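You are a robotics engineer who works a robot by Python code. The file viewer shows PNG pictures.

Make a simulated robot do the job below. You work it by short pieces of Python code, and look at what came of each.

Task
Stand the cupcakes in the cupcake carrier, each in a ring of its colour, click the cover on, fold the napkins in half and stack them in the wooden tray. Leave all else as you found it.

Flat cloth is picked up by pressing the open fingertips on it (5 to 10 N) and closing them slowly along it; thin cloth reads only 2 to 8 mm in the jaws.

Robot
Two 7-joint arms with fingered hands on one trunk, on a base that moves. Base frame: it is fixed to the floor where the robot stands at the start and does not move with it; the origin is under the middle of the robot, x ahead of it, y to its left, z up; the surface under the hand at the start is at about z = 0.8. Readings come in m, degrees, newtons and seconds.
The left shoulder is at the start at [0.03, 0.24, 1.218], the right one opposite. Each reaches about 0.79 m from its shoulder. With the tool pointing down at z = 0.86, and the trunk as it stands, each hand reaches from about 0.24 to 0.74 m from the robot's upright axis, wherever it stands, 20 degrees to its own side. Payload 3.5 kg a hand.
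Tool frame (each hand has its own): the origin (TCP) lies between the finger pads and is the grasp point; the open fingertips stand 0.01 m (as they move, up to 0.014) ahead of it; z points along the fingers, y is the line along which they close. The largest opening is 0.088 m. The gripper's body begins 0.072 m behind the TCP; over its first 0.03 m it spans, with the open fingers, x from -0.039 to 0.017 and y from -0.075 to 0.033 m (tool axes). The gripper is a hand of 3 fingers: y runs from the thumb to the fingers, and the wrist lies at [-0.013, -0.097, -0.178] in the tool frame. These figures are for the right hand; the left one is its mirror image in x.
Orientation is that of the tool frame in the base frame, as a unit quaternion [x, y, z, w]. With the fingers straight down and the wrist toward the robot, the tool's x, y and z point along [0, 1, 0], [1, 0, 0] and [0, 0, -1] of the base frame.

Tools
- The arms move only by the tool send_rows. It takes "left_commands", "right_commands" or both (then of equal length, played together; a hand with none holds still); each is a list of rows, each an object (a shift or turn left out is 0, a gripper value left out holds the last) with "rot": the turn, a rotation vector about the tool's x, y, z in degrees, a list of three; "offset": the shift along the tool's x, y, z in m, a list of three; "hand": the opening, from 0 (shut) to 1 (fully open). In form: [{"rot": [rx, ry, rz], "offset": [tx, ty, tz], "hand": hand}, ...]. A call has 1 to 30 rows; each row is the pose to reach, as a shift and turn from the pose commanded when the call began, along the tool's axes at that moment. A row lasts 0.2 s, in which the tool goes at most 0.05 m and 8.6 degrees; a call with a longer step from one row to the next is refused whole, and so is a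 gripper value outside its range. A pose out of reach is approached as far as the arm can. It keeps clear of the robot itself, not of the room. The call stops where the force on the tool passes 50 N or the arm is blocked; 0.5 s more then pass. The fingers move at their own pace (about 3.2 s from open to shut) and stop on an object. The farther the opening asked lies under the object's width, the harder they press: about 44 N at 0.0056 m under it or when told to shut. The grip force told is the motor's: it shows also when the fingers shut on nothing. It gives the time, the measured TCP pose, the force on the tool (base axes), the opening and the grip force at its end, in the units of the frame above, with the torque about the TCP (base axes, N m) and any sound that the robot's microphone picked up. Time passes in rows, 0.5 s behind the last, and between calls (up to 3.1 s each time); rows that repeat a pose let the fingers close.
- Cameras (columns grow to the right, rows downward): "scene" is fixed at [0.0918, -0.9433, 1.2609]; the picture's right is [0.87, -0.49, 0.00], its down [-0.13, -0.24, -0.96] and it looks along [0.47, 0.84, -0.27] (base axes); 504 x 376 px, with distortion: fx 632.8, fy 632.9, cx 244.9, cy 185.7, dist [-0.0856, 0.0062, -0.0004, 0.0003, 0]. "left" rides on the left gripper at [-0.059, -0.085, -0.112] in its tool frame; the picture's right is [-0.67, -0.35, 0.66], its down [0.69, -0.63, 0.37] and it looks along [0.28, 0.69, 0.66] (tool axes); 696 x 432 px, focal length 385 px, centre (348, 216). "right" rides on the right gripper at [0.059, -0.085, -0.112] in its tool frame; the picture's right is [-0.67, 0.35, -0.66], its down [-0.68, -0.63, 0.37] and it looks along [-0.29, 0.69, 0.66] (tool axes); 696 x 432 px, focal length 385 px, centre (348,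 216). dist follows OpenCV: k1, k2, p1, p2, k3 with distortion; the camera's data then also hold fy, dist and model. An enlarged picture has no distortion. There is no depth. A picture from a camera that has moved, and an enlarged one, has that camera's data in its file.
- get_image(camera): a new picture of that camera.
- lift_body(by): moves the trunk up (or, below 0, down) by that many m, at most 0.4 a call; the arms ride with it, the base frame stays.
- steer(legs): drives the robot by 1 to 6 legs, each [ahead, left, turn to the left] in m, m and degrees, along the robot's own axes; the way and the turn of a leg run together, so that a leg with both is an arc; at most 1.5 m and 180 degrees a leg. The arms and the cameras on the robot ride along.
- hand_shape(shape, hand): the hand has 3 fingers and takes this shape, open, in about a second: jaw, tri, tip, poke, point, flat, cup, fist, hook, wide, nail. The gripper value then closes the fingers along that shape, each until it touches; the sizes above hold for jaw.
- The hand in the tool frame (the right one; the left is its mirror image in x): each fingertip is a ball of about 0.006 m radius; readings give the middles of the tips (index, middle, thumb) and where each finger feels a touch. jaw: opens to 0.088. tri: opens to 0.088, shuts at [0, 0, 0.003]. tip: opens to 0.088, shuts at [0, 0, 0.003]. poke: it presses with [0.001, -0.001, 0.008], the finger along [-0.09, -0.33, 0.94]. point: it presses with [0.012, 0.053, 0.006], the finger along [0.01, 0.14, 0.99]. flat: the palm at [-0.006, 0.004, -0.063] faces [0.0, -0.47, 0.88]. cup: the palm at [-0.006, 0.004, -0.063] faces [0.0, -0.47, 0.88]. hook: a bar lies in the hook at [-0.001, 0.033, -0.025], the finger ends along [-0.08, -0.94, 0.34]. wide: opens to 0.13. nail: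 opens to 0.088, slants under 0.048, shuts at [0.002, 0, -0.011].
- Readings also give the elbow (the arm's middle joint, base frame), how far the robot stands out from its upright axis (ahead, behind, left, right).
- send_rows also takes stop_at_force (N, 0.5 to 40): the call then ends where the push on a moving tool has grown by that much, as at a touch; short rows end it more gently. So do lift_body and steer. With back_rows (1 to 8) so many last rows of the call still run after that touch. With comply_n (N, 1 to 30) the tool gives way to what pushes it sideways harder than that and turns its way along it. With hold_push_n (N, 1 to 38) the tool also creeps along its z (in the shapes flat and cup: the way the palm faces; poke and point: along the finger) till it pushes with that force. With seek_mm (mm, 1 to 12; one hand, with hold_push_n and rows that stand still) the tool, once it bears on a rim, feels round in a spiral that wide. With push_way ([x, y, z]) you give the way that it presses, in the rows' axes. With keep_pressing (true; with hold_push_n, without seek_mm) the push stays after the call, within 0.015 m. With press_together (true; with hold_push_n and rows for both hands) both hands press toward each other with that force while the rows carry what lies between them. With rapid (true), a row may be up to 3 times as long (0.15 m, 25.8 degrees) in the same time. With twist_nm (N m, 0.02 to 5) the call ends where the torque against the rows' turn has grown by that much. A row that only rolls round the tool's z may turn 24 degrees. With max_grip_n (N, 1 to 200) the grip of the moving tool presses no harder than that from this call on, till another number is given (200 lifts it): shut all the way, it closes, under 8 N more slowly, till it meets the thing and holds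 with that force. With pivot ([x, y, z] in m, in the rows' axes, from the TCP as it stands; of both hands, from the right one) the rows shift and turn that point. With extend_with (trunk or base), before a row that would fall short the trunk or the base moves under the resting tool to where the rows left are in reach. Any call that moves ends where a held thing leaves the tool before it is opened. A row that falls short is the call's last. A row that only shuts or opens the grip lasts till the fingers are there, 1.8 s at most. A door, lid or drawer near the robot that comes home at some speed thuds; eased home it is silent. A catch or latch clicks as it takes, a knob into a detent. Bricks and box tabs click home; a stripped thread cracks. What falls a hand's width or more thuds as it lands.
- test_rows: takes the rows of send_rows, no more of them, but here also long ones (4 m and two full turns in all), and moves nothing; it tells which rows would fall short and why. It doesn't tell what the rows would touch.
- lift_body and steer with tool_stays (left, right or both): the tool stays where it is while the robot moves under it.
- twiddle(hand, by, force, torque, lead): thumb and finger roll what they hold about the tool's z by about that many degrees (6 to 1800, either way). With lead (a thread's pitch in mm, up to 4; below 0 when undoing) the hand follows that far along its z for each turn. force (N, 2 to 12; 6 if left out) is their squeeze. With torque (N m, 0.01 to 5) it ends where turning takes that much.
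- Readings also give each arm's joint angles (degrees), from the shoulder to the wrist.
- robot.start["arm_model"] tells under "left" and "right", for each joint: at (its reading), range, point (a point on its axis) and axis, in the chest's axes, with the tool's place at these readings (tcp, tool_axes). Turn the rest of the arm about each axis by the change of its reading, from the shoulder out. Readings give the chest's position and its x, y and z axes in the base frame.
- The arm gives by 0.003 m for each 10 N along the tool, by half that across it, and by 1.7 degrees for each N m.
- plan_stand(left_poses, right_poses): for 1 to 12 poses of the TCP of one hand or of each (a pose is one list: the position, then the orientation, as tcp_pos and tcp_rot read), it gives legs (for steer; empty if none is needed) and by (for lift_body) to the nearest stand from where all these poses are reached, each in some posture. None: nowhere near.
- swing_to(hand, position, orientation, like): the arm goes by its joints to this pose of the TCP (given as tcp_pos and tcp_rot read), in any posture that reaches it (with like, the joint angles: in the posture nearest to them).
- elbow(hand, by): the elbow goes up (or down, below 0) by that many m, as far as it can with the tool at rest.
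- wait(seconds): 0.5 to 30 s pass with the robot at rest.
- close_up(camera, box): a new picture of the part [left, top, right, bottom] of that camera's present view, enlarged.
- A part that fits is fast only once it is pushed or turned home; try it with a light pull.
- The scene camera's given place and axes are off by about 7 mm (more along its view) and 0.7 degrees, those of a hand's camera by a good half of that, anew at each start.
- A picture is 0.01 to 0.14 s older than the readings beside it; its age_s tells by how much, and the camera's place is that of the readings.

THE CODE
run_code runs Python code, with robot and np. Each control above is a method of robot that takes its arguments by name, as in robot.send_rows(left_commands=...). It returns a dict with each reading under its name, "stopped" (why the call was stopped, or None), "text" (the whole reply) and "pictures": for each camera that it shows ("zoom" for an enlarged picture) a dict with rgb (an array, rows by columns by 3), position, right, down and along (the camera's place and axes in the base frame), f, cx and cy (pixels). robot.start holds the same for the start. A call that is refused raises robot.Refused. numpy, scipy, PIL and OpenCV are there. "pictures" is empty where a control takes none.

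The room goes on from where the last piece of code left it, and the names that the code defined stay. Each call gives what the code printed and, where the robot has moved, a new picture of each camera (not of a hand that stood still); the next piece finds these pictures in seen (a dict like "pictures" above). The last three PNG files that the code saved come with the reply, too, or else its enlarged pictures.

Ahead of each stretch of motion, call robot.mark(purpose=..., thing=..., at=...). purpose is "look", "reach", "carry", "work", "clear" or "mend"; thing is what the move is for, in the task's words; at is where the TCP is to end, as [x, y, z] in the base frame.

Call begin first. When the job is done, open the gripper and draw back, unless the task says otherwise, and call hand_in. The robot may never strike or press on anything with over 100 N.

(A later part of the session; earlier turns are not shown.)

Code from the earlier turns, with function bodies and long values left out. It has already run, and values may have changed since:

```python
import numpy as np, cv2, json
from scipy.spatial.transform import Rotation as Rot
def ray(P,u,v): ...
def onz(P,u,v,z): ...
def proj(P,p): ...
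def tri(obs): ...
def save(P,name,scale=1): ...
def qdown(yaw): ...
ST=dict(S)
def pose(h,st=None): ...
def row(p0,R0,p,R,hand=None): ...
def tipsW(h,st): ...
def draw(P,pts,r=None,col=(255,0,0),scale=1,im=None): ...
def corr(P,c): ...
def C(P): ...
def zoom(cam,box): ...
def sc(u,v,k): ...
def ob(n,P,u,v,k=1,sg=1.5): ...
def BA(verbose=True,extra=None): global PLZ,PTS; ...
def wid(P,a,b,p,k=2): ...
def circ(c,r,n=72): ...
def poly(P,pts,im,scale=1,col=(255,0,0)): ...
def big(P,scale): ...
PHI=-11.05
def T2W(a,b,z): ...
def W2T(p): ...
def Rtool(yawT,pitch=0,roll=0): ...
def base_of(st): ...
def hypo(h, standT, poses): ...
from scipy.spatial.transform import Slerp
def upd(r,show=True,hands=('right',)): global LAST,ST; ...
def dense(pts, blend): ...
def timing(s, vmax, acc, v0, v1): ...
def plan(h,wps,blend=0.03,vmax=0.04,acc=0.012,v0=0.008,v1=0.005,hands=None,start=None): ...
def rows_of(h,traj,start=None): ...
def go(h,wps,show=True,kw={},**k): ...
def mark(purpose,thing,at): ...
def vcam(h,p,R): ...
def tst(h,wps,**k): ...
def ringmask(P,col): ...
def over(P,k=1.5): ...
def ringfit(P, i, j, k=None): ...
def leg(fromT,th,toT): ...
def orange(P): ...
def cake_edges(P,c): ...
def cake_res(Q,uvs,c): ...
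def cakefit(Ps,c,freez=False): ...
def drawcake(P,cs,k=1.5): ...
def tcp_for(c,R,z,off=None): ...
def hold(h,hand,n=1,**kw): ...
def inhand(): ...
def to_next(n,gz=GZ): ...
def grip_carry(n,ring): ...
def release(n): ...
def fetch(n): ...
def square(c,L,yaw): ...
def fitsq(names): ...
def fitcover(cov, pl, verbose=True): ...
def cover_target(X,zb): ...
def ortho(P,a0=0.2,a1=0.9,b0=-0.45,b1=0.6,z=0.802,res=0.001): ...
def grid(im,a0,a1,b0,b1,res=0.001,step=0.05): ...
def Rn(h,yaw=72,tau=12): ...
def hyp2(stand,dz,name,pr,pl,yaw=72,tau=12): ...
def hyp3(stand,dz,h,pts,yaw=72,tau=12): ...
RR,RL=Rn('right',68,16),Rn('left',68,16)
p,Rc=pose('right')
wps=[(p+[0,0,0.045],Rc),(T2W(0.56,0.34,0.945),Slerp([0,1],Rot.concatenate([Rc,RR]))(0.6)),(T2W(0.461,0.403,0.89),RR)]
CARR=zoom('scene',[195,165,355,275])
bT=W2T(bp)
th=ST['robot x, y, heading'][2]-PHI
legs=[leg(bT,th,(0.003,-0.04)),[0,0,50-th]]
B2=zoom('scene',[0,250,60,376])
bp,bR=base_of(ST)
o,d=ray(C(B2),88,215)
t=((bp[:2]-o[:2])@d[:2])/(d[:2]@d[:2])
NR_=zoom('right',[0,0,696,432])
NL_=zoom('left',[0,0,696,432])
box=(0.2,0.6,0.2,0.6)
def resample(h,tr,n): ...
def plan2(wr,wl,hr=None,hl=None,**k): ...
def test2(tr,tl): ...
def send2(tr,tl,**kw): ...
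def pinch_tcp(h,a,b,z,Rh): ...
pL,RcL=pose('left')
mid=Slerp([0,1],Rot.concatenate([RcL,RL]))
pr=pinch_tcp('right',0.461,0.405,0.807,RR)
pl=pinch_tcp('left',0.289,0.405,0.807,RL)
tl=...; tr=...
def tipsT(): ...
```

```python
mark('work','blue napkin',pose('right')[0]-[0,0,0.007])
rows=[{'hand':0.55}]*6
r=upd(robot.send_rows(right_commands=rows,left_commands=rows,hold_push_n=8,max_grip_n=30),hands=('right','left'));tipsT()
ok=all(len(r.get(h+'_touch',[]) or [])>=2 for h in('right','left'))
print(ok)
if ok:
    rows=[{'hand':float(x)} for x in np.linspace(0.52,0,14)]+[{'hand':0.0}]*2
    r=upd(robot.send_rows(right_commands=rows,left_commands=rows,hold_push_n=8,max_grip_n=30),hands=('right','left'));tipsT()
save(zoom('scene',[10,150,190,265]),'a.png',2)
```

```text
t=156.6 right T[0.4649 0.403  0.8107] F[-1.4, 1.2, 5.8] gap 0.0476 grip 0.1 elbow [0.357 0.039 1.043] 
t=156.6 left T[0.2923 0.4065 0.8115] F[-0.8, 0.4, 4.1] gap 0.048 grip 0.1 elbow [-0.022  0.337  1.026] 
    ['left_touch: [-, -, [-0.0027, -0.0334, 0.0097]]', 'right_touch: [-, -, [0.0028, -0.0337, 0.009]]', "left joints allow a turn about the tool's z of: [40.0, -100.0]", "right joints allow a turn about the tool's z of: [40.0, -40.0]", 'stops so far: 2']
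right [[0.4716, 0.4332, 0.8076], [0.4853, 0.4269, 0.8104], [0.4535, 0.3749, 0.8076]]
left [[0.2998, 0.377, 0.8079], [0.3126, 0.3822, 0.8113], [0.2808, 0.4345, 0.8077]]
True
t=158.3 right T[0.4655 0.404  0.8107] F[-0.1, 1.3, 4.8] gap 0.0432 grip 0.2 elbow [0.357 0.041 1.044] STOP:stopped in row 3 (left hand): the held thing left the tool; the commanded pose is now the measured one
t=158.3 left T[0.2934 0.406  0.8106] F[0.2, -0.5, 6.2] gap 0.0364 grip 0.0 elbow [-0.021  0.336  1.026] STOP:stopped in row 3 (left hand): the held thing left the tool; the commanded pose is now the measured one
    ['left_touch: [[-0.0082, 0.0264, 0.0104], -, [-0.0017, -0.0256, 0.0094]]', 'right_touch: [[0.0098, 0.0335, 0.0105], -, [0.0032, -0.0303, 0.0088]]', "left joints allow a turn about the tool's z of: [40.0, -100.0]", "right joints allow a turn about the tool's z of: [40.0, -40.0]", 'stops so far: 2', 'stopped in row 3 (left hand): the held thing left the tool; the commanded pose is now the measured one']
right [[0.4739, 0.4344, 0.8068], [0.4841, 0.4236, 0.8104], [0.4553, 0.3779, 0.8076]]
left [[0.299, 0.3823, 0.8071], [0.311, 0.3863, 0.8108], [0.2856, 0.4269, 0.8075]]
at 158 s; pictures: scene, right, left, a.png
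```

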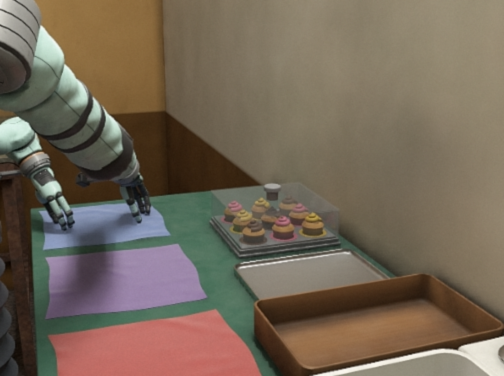

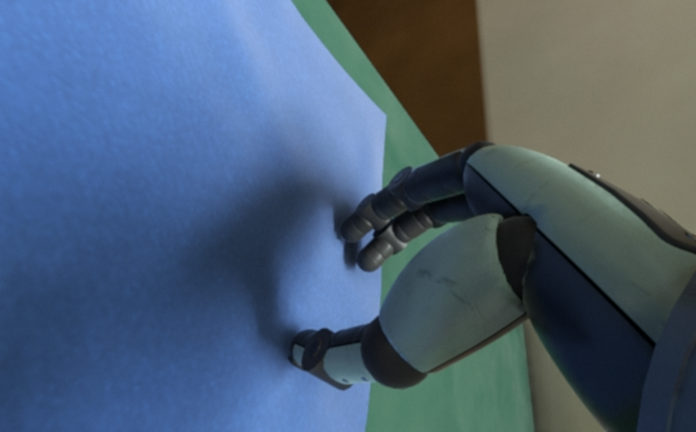

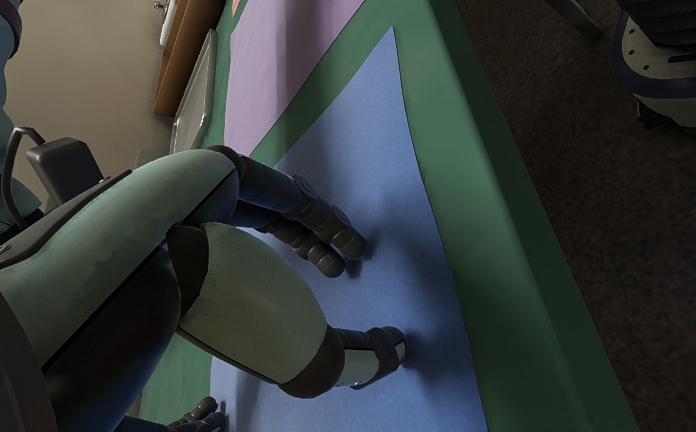

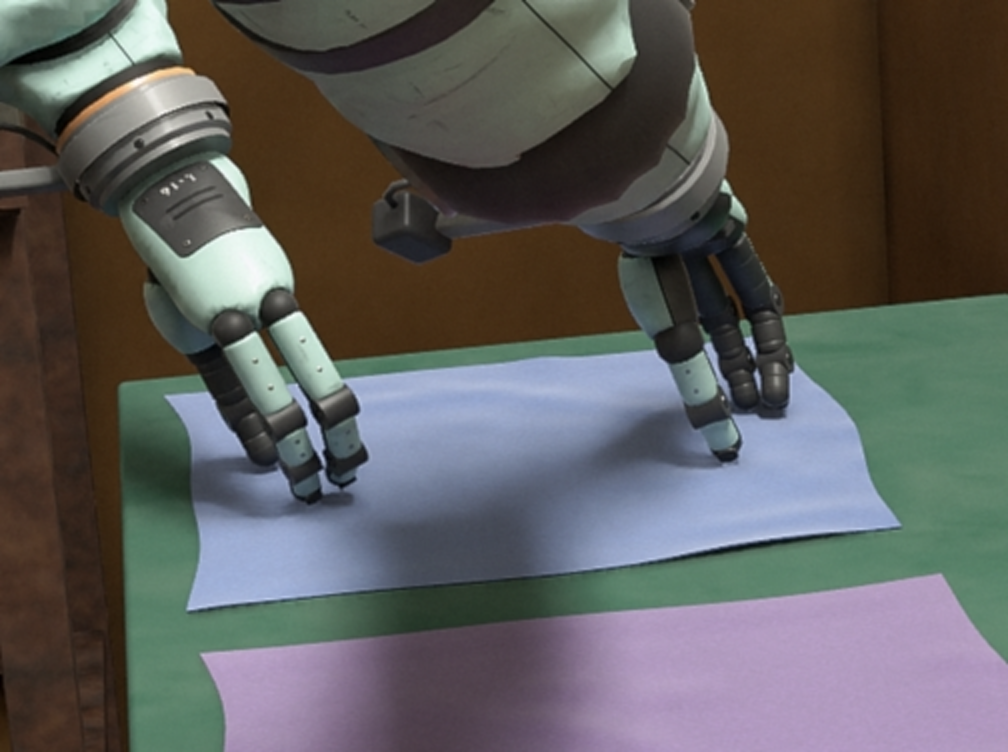

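```python
rows=[{'hand':float(x)} for x in np.linspace(0.36,0,8)]+[{'hand':0.0}]*2
r=upd(robot.send_rows(right_commands=rows,left_commands=rows,hold_push_n=8,max_grip_n=30),hands=('right','left'));tipsT()
save(zoom('scene',[10,150,190,265]),'a.png',2)
```

```text
t=159.5 right T[0.4651 0.4035 0.81  ] F[-0.4, 0.3, 1.8] gap 0.0168 grip 29.9 elbow [0.357 0.04  1.043] STOP:stopped in row 1 (left hand): the held thing left the tool; the commanded pose is now the measured one
t=159.5 left T[0.294  0.4063 0.8106] F[0.5, -0.3, 7.7] gap 0.026 grip 0.1 elbow [-0.02   0.336  1.027] STOP:stopped in row 1 (left hand): the held thing left the tool; the commanded pose is now the measured one
    ['left_touch: [[-0.0076, 0.0206, 0.0104], -, [-0.0015, -0.0199, 0.0105]]', "left joints allow a turn about the tool's z of: [40.0, -100.0]", "right joints allow a turn about the tool's z of: [40.0, -40.0]", 'stops so far: 2', 'stopped in row 1 (left hand): the held thing left the tool; the commanded pose is now the measured one']
right [[0.4637, 0.4135, 0.8082], [0.4751, 0.4051, 0.8135], [0.4629, 0.4085, 0.8152]]
left [[0.2983, 0.3867, 0.8072], [0.3107, 0.3899, 0.8109], [0.2877, 0.4234, 0.8076]]
at 160 s; pictures: scene, right, left, a.png
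```

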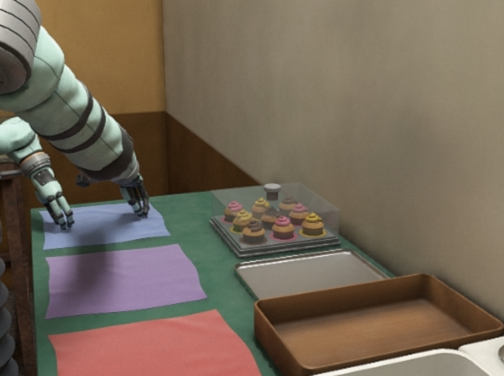

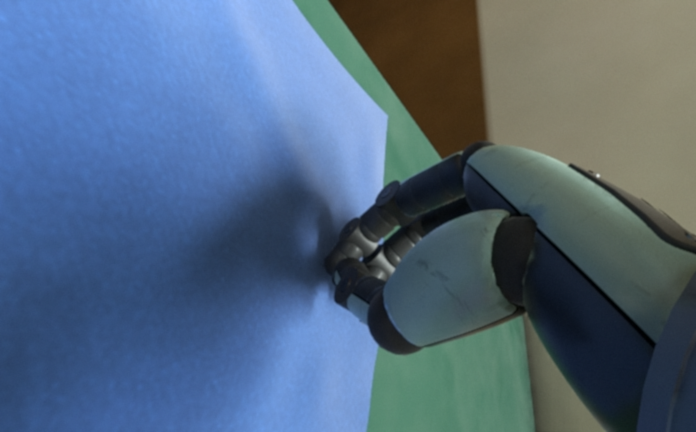

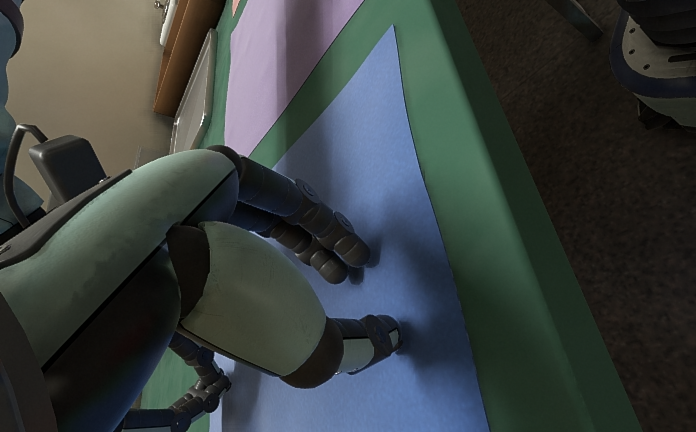

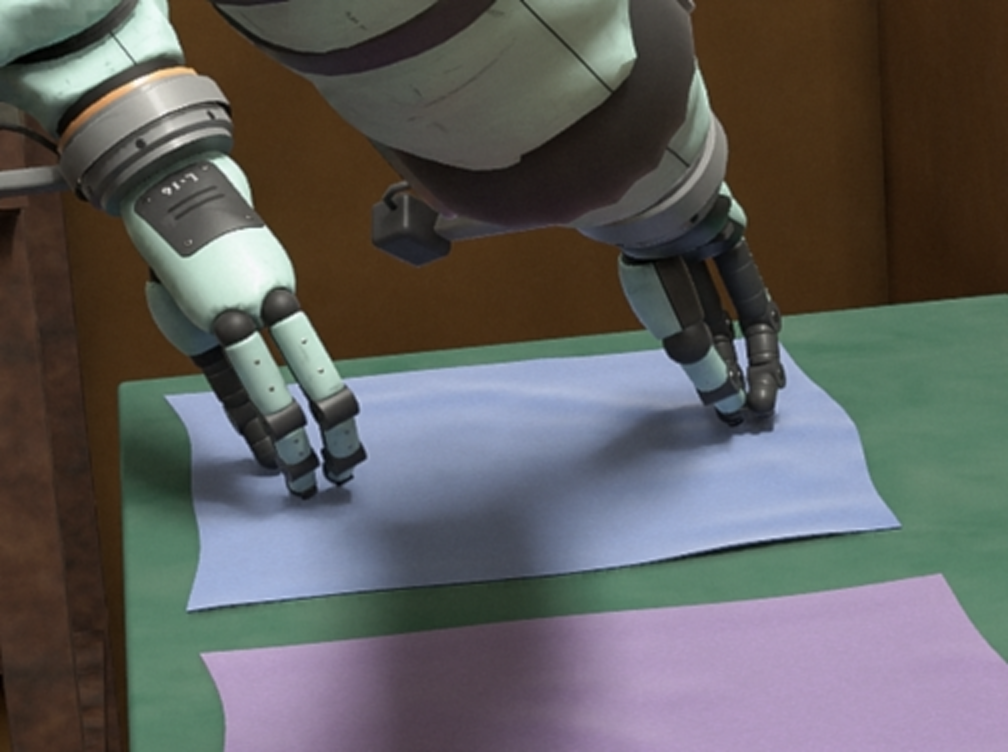

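```python
print(LAST['text'])
save(zoom('right',[270,200,420,340]),'a.png',1.5);save(zoom('left',[280,200,460,380]),'b.png',1.5);save(zoom('scene',[115,190,165,230]),'c.png',2)
```

```text
time: 159.5
left_tcp_pos: [0.3664, 0.3424, 0.8106]
left_tcp_rot: [0.986, 0.101, 0.133, 0.005]
left_force: [0.5, -0.3, 7.7]
left_torque: [-0.02, 0.17, -0.11]
left_finger_gap: 0.026
left_grip_force: 0.1
left_shape: jaw
left_fingertips: [[-0.0045, 0.0196, 0.0031], [0.0087, 0.0215, 0.0029], [0.0001, -0.0183, 0.0024]]
left_touch: [[-0.0076, 0.0206, 0.0104], -, [-0.0015, -0.0199, 0.0105]]
left_joint angles: [48.1, 13.9, -23.5, 50.2, 99.9, -95.2, -78.0]
left_elbow: [0.045, 0.334, 1.027]
right_tcp_pos: [0.5338, 0.3069, 0.81]
right_tcp_rot: [0.287, 0.949, -0.021, 0.127]
right_force: [-0.4, 0.3, 1.8]
right_torque: [-0.01, -0.04, 0.04]
right_finger_gap: 0.0168
right_grip_force: 29.9
right_shape: jaw
right_fingertips: [[0.0054, 0.0087, 0.0007], [-0.0092, 0.0054, -0.001], [0.0025, 0.0039, -0.0059]]
right_joint angles: [54.7, 7.0, -39.7, 46.0, 24.3, -60.0, 42.1]
right_elbow: [0.358, -0.029, 1.043]
left joints allow a turn about the tool's z of: [40.0, -100.0]
right joints allow a turn about the tool's z of: [40.0, -40.0]
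trunk travel left (down, up): [-0.296, 0.159]
robot x, y, heading: [-0.0031, -0.0434, 39.2]
stands out: [0.68, 0.25, 0.34, 0.3]
chest position: [-0.0057, -0.0476, 1.2203]
chest axes: [[0.774, 0.6293, -0.0707], [-0.6309, 0.7759, -0.0001], [0.0548, 0.0447, 0.9975]]
stops so far: 2
stopped in row 1 (left hand): the held thing left the tool; the commanded pose is now the measured one
at 160 s; pictures: a.png, b.png, c.png
```

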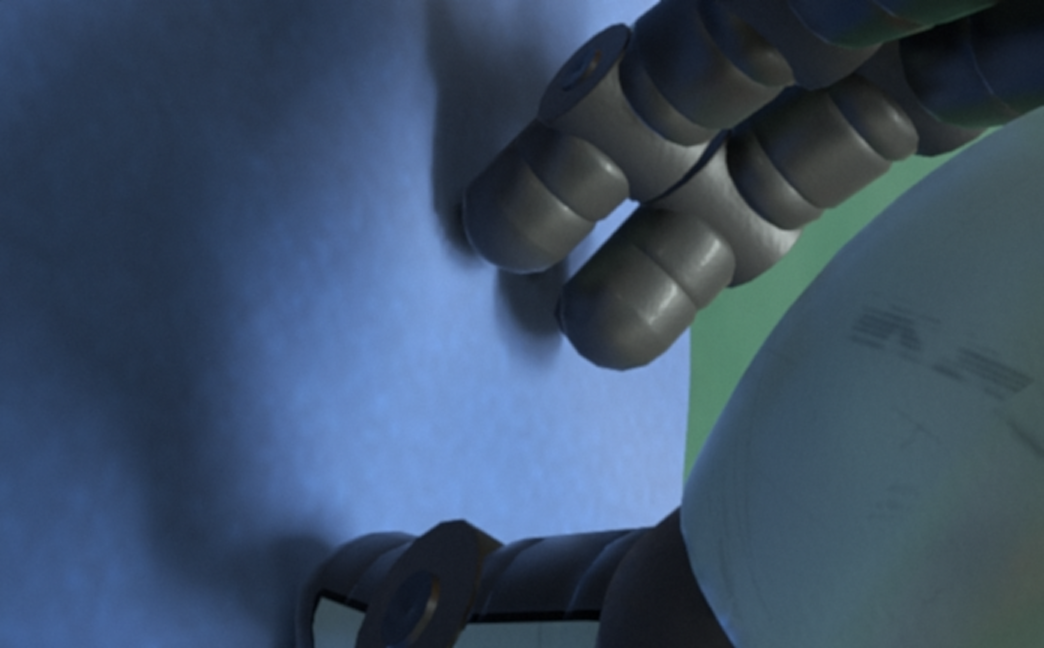

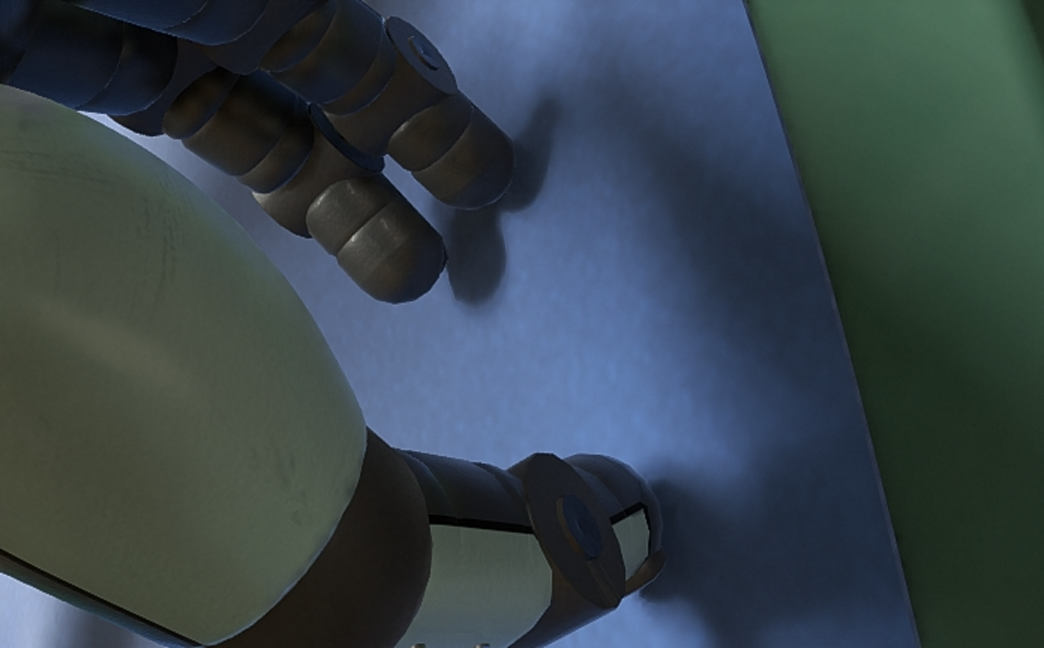

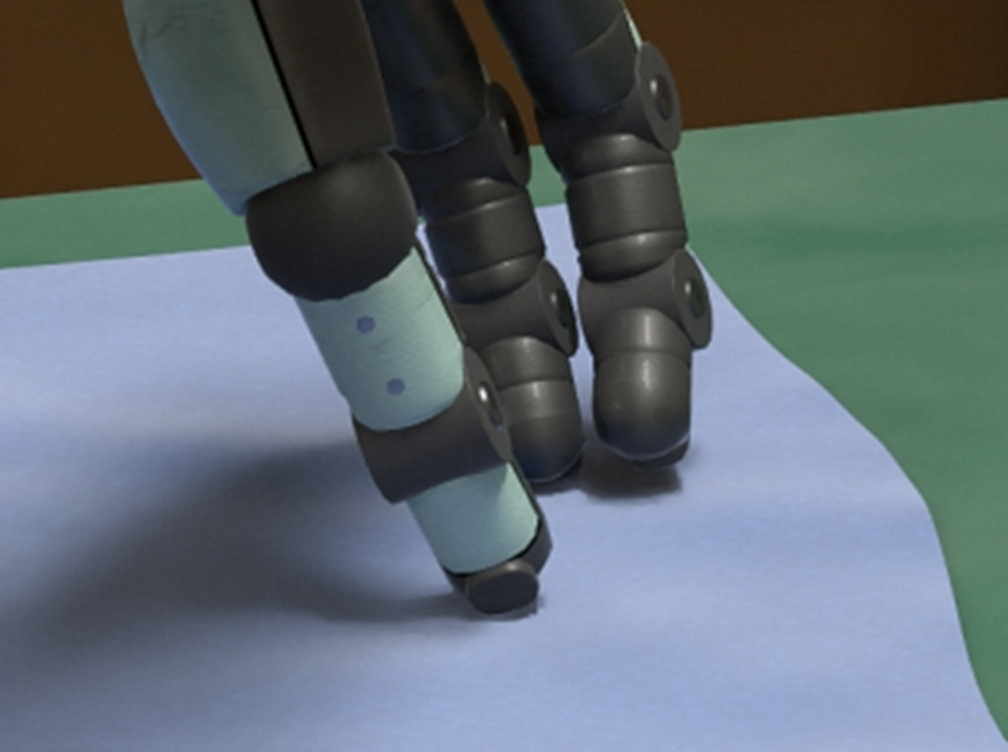

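```python
rows=[{'hand':0.0}]*3
r=upd(robot.send_rows(right_commands=rows,left_commands=rows,hold_push_n=8,max_grip_n=7),hands=('right','left'));tipsT()
print(ST['right_fingertips'],ST['left_fingertips'])
save(zoom('right',[270,200,420,340]),'a.png');save(zoom('left',[280,200,460,380]),'b.png');save(zoom('scene',[10,150,190,265]),'c.png',2)
```

```text
t=165.8 right T[0.4654 0.4034 0.8107] F[-2.1, 0.6, 8.2] gap 0.0 grip 7.2 elbow [0.356 0.041 1.044] 
t=165.8 left T[0.294  0.4047 0.8125] F[2.1, -2.4, 7.5] gap 0.0 grip 7.2 elbow [-0.02   0.336  1.027] 
    ["left joints allow a turn about the tool's z of: [40.0, -100.0]", "right joints allow a turn about the tool's z of: [30.0, -40.0]", 'stops so far: 2']
right [[0.4612, 0.406, 0.8064], [0.4734, 0.3977, 0.8097], [0.4665, 0.3998, 0.8082]]
left [[0.2923, 0.3981, 0.8063], [0.302, 0.4103, 0.8117], [0.2939, 0.404, 0.811]]
[[0.0058, 0.0007, 0.0029], [-0.009, -0.0023, 0.0033], [-0.0017, -0.003, 0.0029]] [[-0.0056, 0.0053, 0.0051], [0.009, -0.0021, 0.0032], [-0.0007, 0.0006, 0.0014]]
at 166 s; pictures: scene, right, left, a.png, b.png, c.png
```

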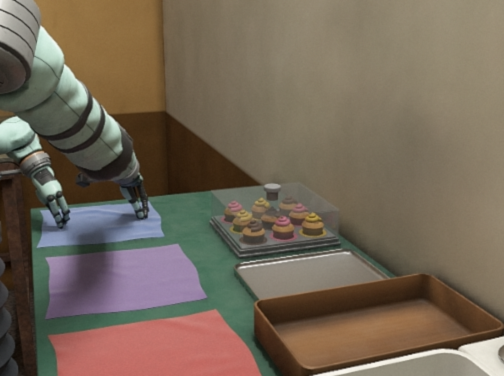

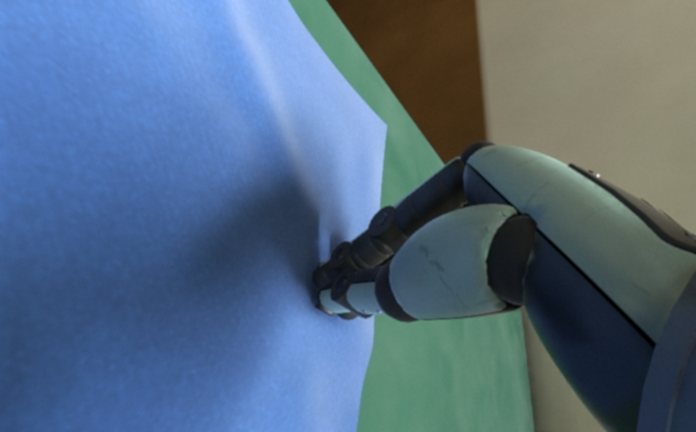

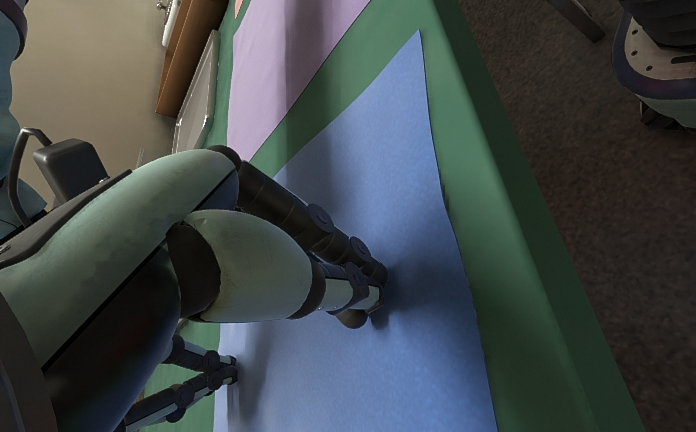

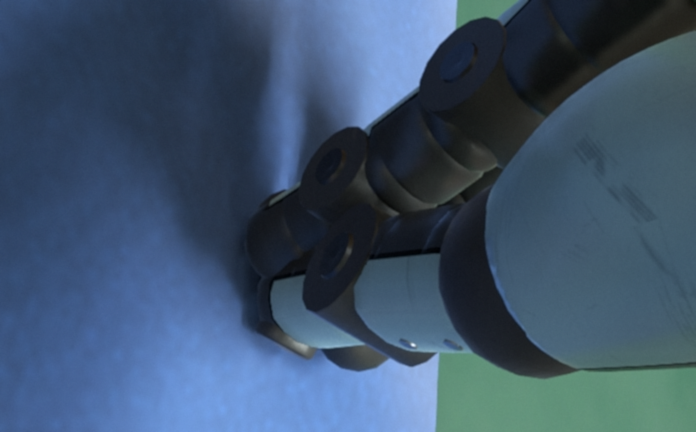

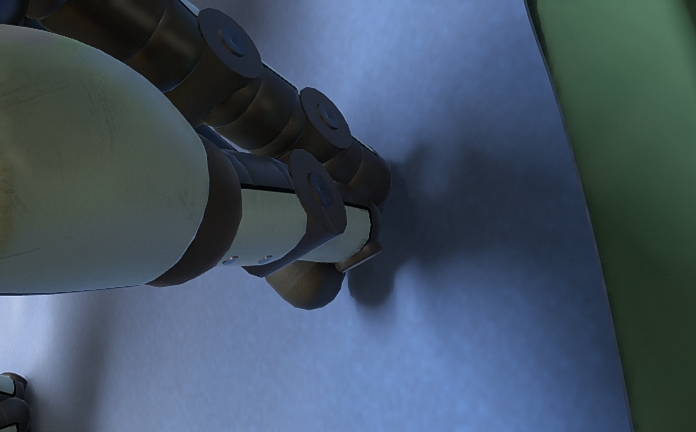

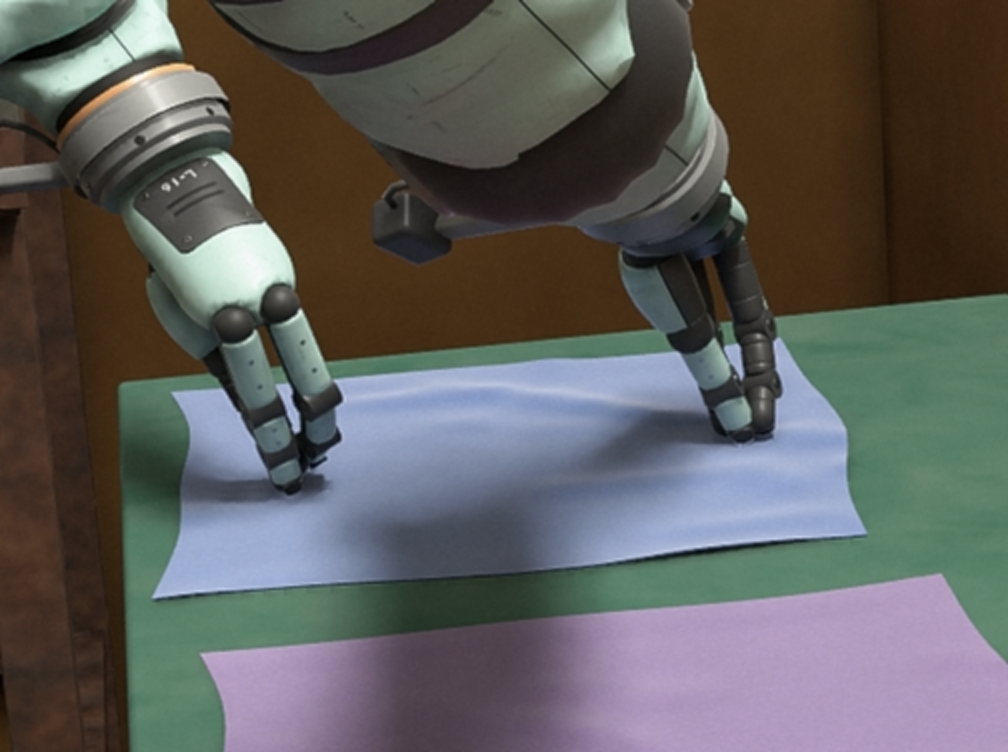

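```python
mark('mend','blue napkin',pose('right')[0]+[0,0,0.015])
tr,tl=plan2([(pose('right')[0]+[0,0,0.017],pose('right')[1])],[(pose('left')[0]+[0,0,0.017],pose('left')[1])],vmax=0.008,v0=0.004)
r=send2(tr,tl);tipsT()
save(zoom('right',[270,200,420,340]),'a.png');save(zoom('left',[280,200,460,380]),'b.png');save(zoom('scene',[10,150,190,265]),'c.png',2)
```

```text
t=167.5 right T[0.4664 0.4042 0.8252] F[-1.5, 0.1, 0.5] gap 0.0 grip 3.3 elbow [0.361 0.037 1.043] 
t=167.5 left T[0.2928 0.4064 0.8265] F[0.4, -0.2, 0.7] gap 0.0 grip 2.5 elbow [-0.027  0.34   1.027] 
    ["left joints allow a turn about the tool's z of: [90.0, -100.0]", "right joints allow a turn about the tool's z of: [40.0, -40.0]", 'stops so far: 2']
right [[0.4635, 0.4063, 0.8216], [0.4759, 0.4027, 0.825], [0.4662, 0.3985, 0.8222]]
left [[0.2912, 0.4004, 0.8217], [0.3021, 0.4088, 0.8256], [0.2929, 0.4088, 0.8241]]
at 168 s; pictures: scene, right, left, a.png, b.png, c.png
```

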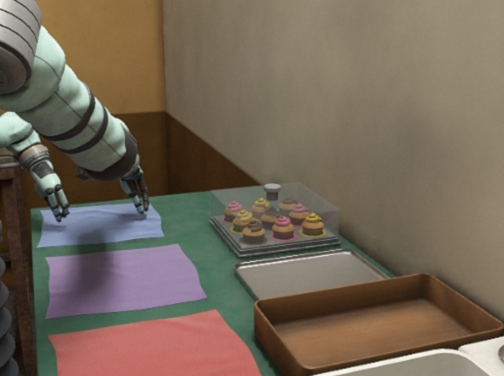

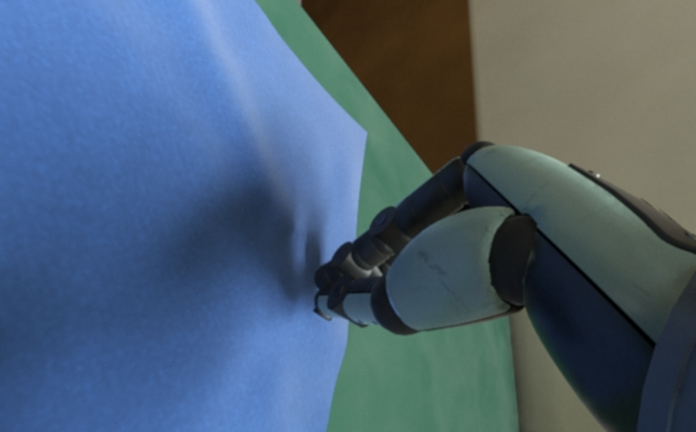

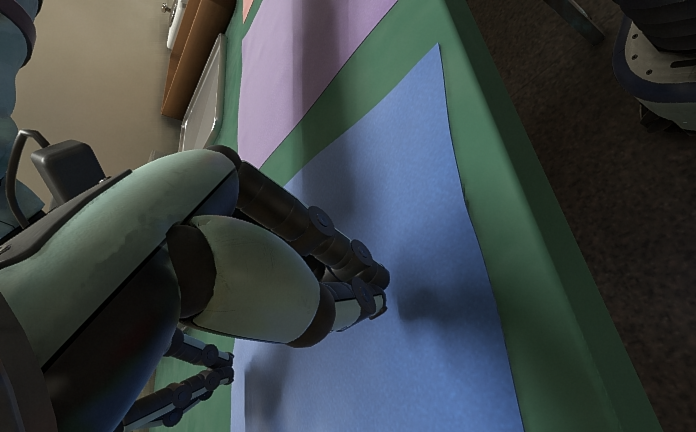

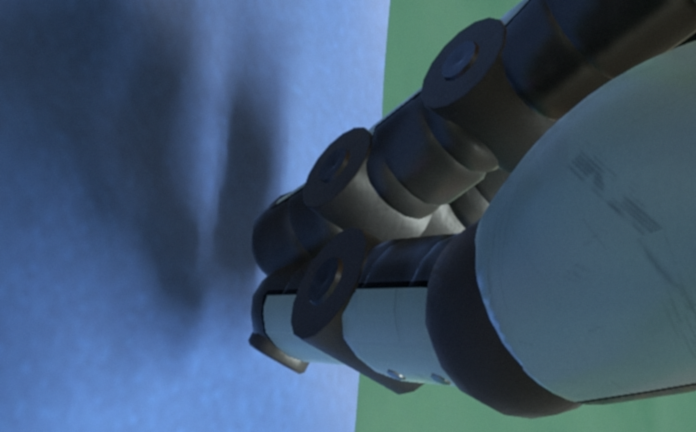

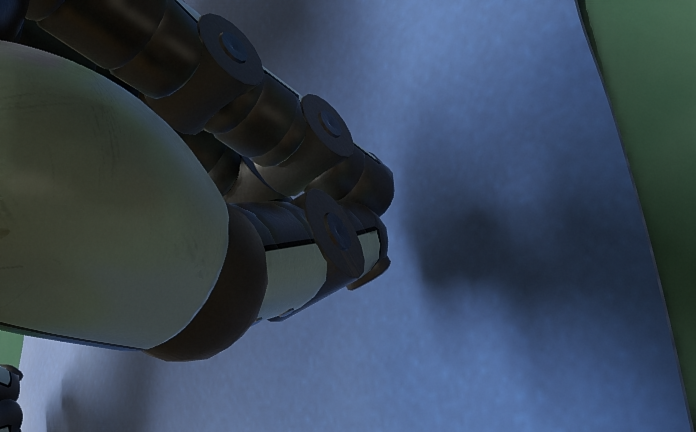

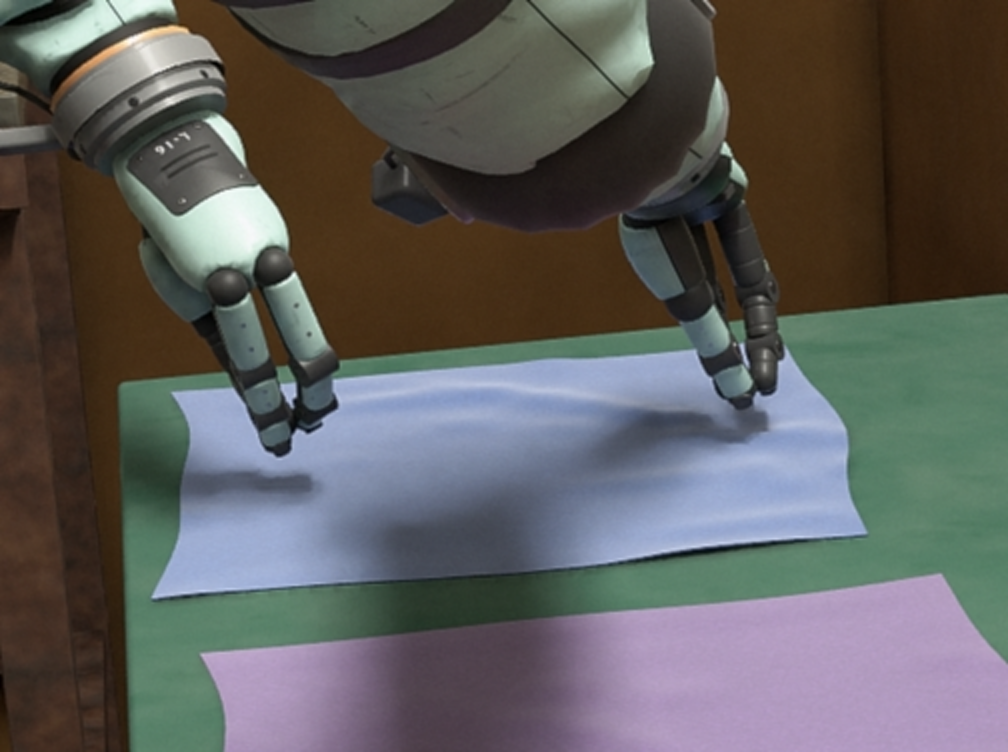

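```python
NSb=zoom('scene',[10,150,190,265]);NR_=zoom('right',[0,0,696,432]);NL_=zoom('left',[0,0,696,432])
box=(0.2,0.6,0.2,0.6)
save(np.hstack([grid(ortho(P,*box),*box) for P in (NSb,NR_,NL_)]),'a.png',1.2)
cs=[W2T(onz(C(P),*sc(u,v,k),0.802)) for P,u,v,k in ((NSb,153,599,2),(NL_,439,43,1),(NSb,867,534,2),(NSb,173,393,2),(NR_,366,132,1))]
print(np.round(cs,3))
```

```text
[[0.242 0.295 0.802]
 [0.241 0.302 0.802]
 [0.491 0.276 0.802]
 [0.253 0.528 0.802]
 [0.502 0.524 0.802]]
at 170 s; pictures: a.png
```

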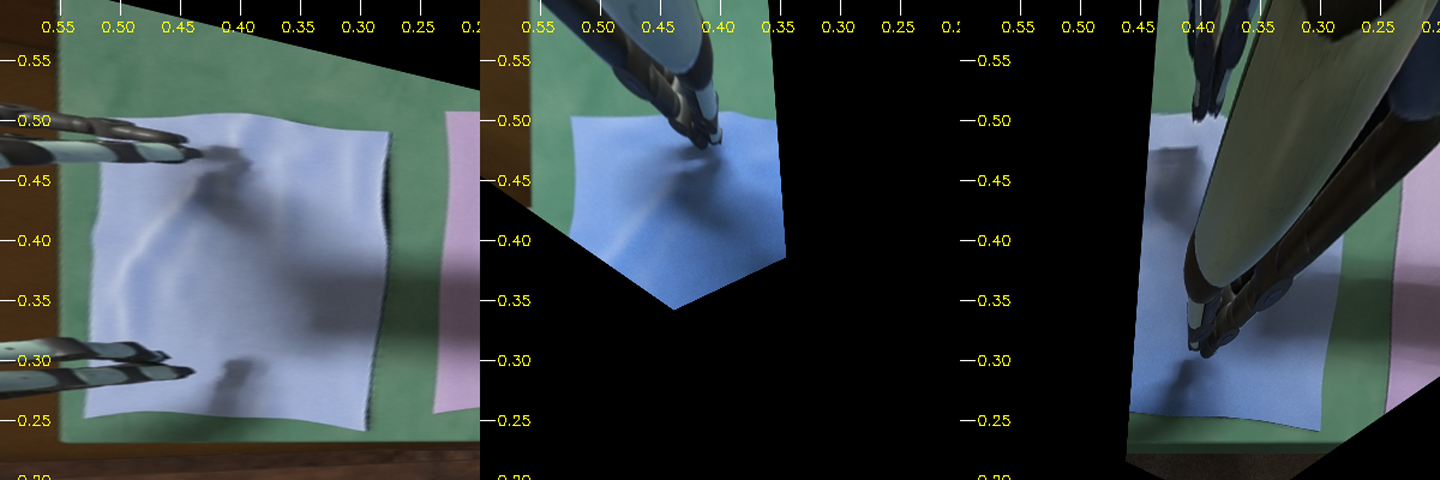

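```python
mark('mend','blue napkin',pose('right')[0])
r=upd(robot.lift_body(by=-0.1,tool_stays='both'),hands=('right','left'))
print(ST['chest position'],W2T(ST['chest position']),ST['chest axes'],W2T(base_of(ST)[0]),ST['trunk travel left (down, up)'])
VR,VL=Rtool(80,-2),Rtool(-85,-2)
pr=T2W(0.455,0.399,0.8145);pl=T2W(0.290,0.410,0.8145)
tr,tl=plan2([(pr+[0,0,0.008],VR),(pr,VR)],[(pl+[0,0,0.008],VL),(pl,VL)],hr=[1,1],hl=[1,1],vmax=0.02)
print(test2(tr,tl))
save(zoom('scene',[0,120,200,376]),'a.png',2)
```

```text
t=172.1 right T[0.466  0.4034 0.8266] F[-1.4, 0.5, 1.0] gap 0.0 grip 3.1 elbow [0.395 0.04  0.925] 
t=172.1 left T[0.2929 0.4057 0.8276] F[0.6, 0.0, -0.4] gap 0.0 grip 2.7 elbow [-0.043  0.393  0.931] 
    ['stops so far: 2']
[0.0198, -0.0266, 1.1192] [ 0.0245 -0.0223  1.1192] [[0.7636, 0.6208, -0.1775], [-0.6309, 0.7759, -0.0004], [0.1375, 0.1123, 0.9841]] [ 0.0053 -0.0432  0.    ] [-0.196, 0.259]
(9, ['every row is in reach'])
at 172 s; pictures: scene, a.png
```

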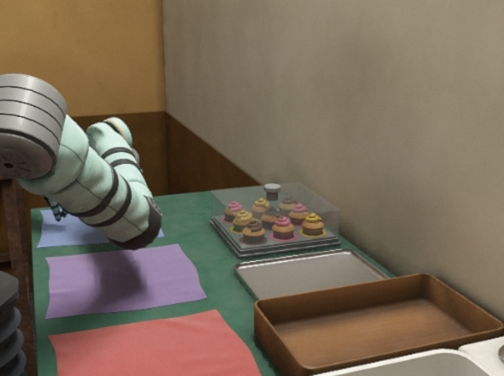

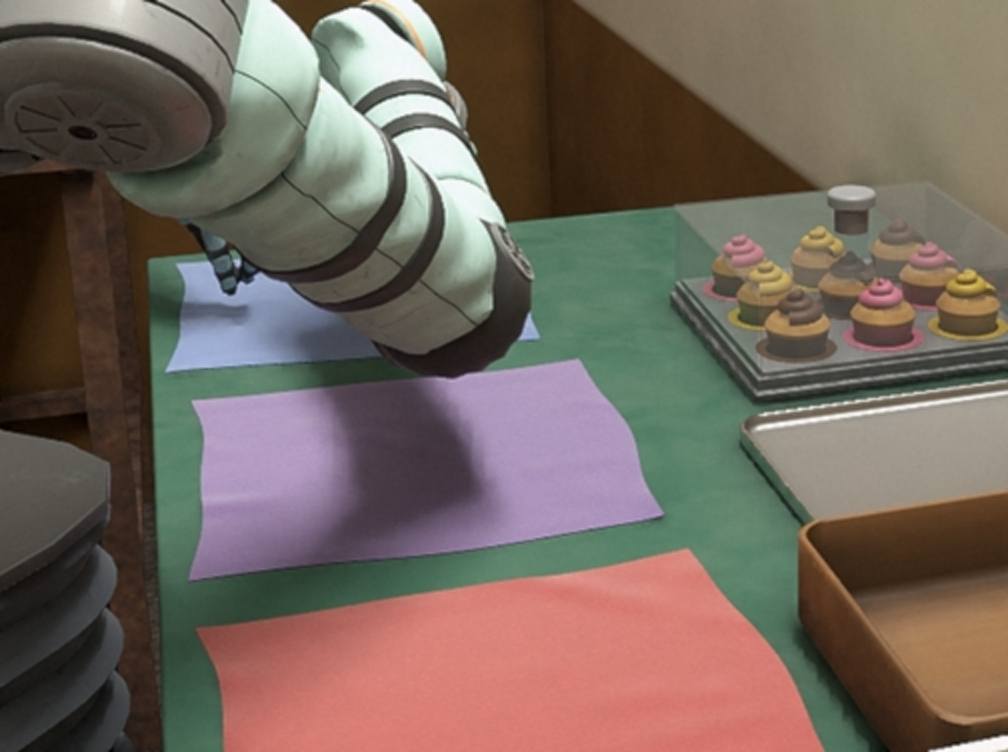

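```python
pr=T2W(0.455,0.399,0.8235);pl=T2W(0.290,0.410,0.8235)
mark('mend','blue napkin',pr-[0,0,0.012])
tr,tl=plan2([(pr,VR)],[(pl,VL)],hr=[1],hl=[1],vmax=0.012)
tr+= [tr[-1]];tl+=[tl[-1]]
r=send2(tr,tl);tipsT()
rows=[{'hand':1.0}]*12
r=upd(robot.send_rows(right_commands=rows,left_commands=rows,hold_push_n=9.5,max_grip_n=7.5),hands=('right','left'));tipsT()
print(ST['right_fingertips'],ST['left_fingertips'])
save(zoom('right',[200,150,460,432]),'a.png',1.5);save(zoom('left',[240,150,520,432]),'b.png',1.5)
```

```text
t=175.3 right T[0.4556 0.3987 0.8223] F[-1.3, 0.3, 0.1] gap 0.0804 grip 0.1 elbow [0.412 0.018 0.921] 
t=175.3 left T[0.2906 0.4106 0.8226] F[-1.0, 0.4, 0.4] gap 0.0844 grip 0.0 elbow [0.027 0.401 0.991] 
    ["left joints allow a turn about the tool's z of: [170.0, -200.0]", "right joints allow a turn about the tool's z of: [110.0, -70.0]", 'stops so far: 2']
right [[0.4595, 0.4483, 0.8226], [0.4736, 0.446, 0.8219], [0.4463, 0.3487, 0.8203]]
left [[0.2902, 0.3604, 0.8224], [0.304, 0.3621, 0.8213], [0.2866, 0.4604, 0.8193]]
t=177.9 right T[0.4553 0.3993 0.8081] F[-1.6, 0.7, 9.2] gap 0.0804 grip 0.0 elbow [0.41  0.018 0.919] 
t=177.9 left T[0.29   0.409  0.8088] F[-0.5, 1.4, 10.0] gap 0.0864 grip 0.1 elbow [0.028 0.396 0.985] 
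    ['right_touch: [-, -, [-0.0013, -0.0513, 0.0067]]', "left joints allow a turn about the tool's z of: [160.0, -190.0]", "right joints allow a turn about the tool's z of: [110.0, -70.0]", 'stops so far: 2']
right [[0.4592, 0.4489, 0.8082], [0.4733, 0.4465, 0.8075], [0.4462, 0.3497, 0.8055]]
left [[0.2897, 0.3588, 0.8082], [0.3035, 0.3605, 0.8071], [0.2861, 0.4598, 0.8074]]
[[0.0047, 0.0495, 0.0013], [-0.0096, 0.0496, 0.002], [0.0004, -0.0504, 0.0012]] [[-0.0048, 0.0499, 0.0019], [0.0091, 0.0494, 0.003], [0.0007, -0.051, 0.0001]]
at 178 s; pictures: scene, right, left, a.png, b.png
```

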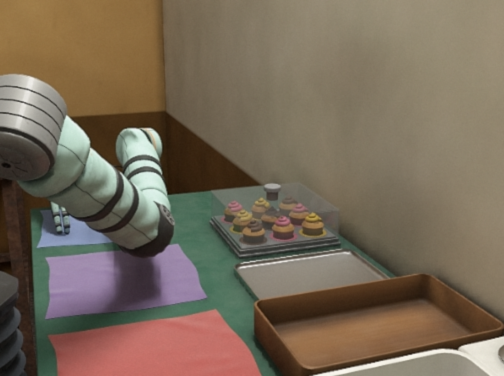

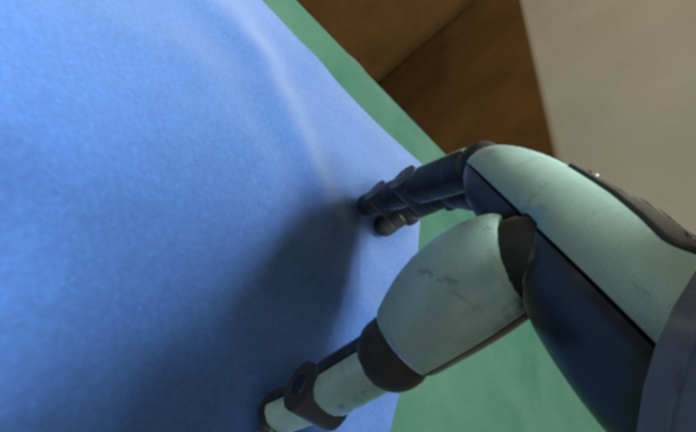

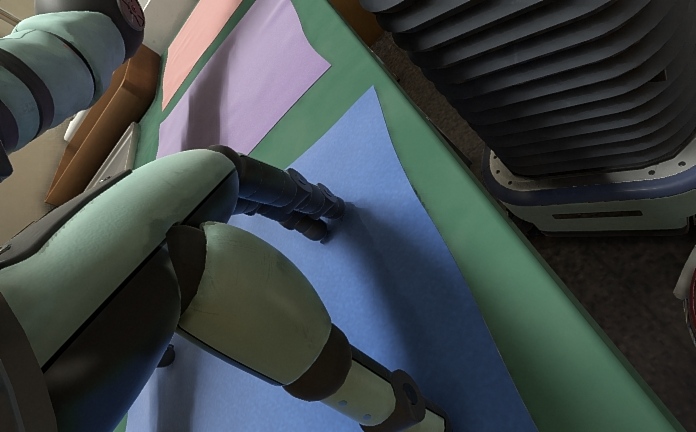

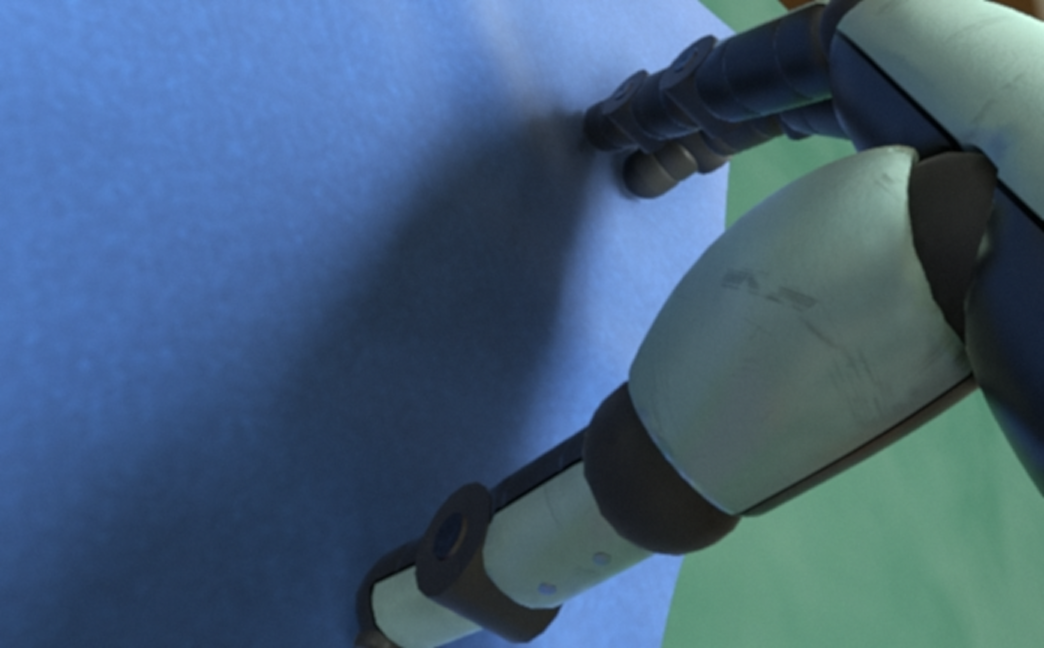

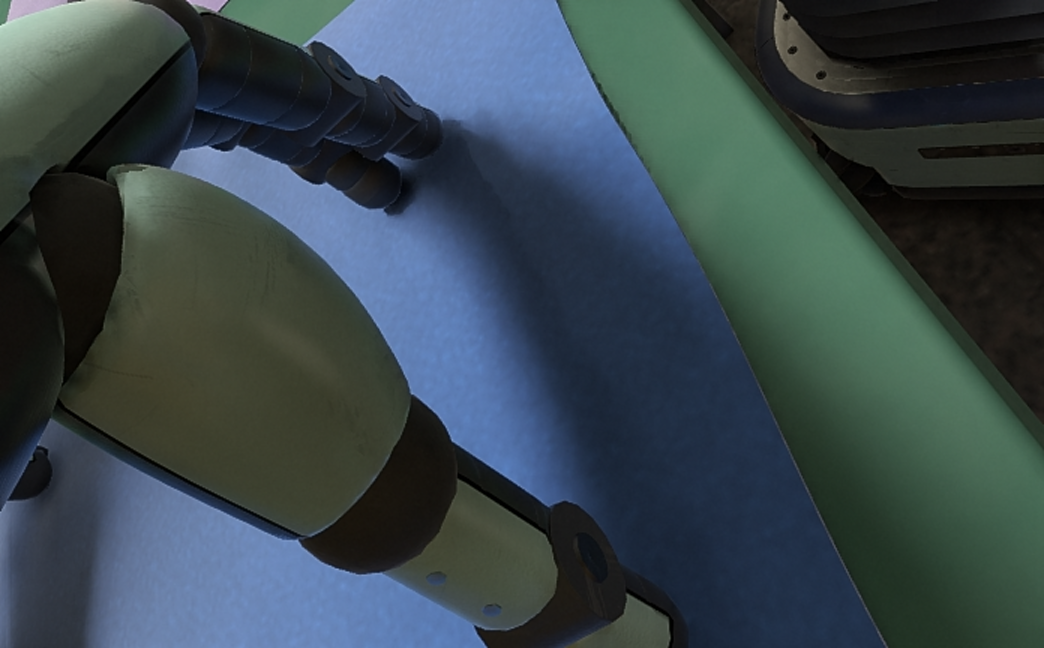

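```python
mark('work','blue napkin',pose('right')[0])
rows=[{'hand':0.0}]*2
r=upd(robot.send_rows(right_commands=rows,left_commands=rows,hold_push_n=9.5,max_grip_n=7.5),hands=('right','left'));tipsT()
print(ST['right_fingertips'],ST['left_fingertips'])
PA=r
r=upd(robot.send_rows(right_commands=rows,left_commands=rows,hold_push_n=9.5,max_grip_n=7.5),hands=('right','left'));tipsT()
save(zoom('right',[150,100,460,432]),'a.png',1.5);save(zoom('left',[240,100,560,432]),'b.png',1.5);save(zoom('scene',[10,150,190,265]),'c.png',2)
```

```text
t=182.0 right T[0.4543 0.3975 0.8089] F[-3.2, -2.5, 10.6] gap 0.0712 grip 7.2 elbow [0.409 0.018 0.919] 
t=182.0 left T[0.2899 0.4101 0.8098] F[0.0, 2.8, 11.5] gap 0.0596 grip 7.7 elbow [0.03  0.396 0.986] 
    ['right_touch: [-, -, [0.0006, -0.0451, 0.008]]', "left joints allow a turn about the tool's z of: [160.0, -190.0]", "right joints allow a turn about the tool's z of: [110.0, -70.0]", 'stops so far: 2']
right [[0.4574, 0.4396, 0.8051], [0.4689, 0.4252, 0.8068], [0.4462, 0.3545, 0.8057]]
left [[0.2873, 0.3825, 0.8066], [0.3016, 0.3809, 0.807], [0.2869, 0.4543, 0.8073]]
[[0.0042, 0.0419, 0.0048], [-0.0096, 0.0297, 0.0028], [0.0006, -0.0439, 0.0021]] [[-0.0051, 0.0271, 0.0039], [0.009, 0.03, 0.0035], [0.0011, -0.0444, 0.0014]]
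t=182.9 right T[0.4544 0.3986 0.809 ] F[-3.8, -2.7, 9.9] gap 0.0712 grip 7.0 elbow [0.41  0.019 0.919] 
t=182.9 left T[0.2895 0.4111 0.8098] F[-0.8, 5.2, 9.1] gap 0.052 grip 7.3 elbow [0.029 0.396 0.986] 
    ['right_touch: [-, -, [-0.0004, -0.0451, 0.0084]]', "left joints allow a turn about the tool's z of: [160.0, -190.0]", "right joints allow a turn about the tool's z of: [110.0, -70.0]", 'stops so far: 2']
right [[0.4577, 0.4392, 0.8053], [0.469, 0.4262, 0.8069], [0.4463, 0.3555, 0.8058]]
left [[0.2863, 0.3902, 0.8072], [0.3011, 0.3864, 0.8066], [0.2865, 0.4515, 0.8069]]
at 183 s; pictures: scene, right, left, a.png, b.png, c.png
```

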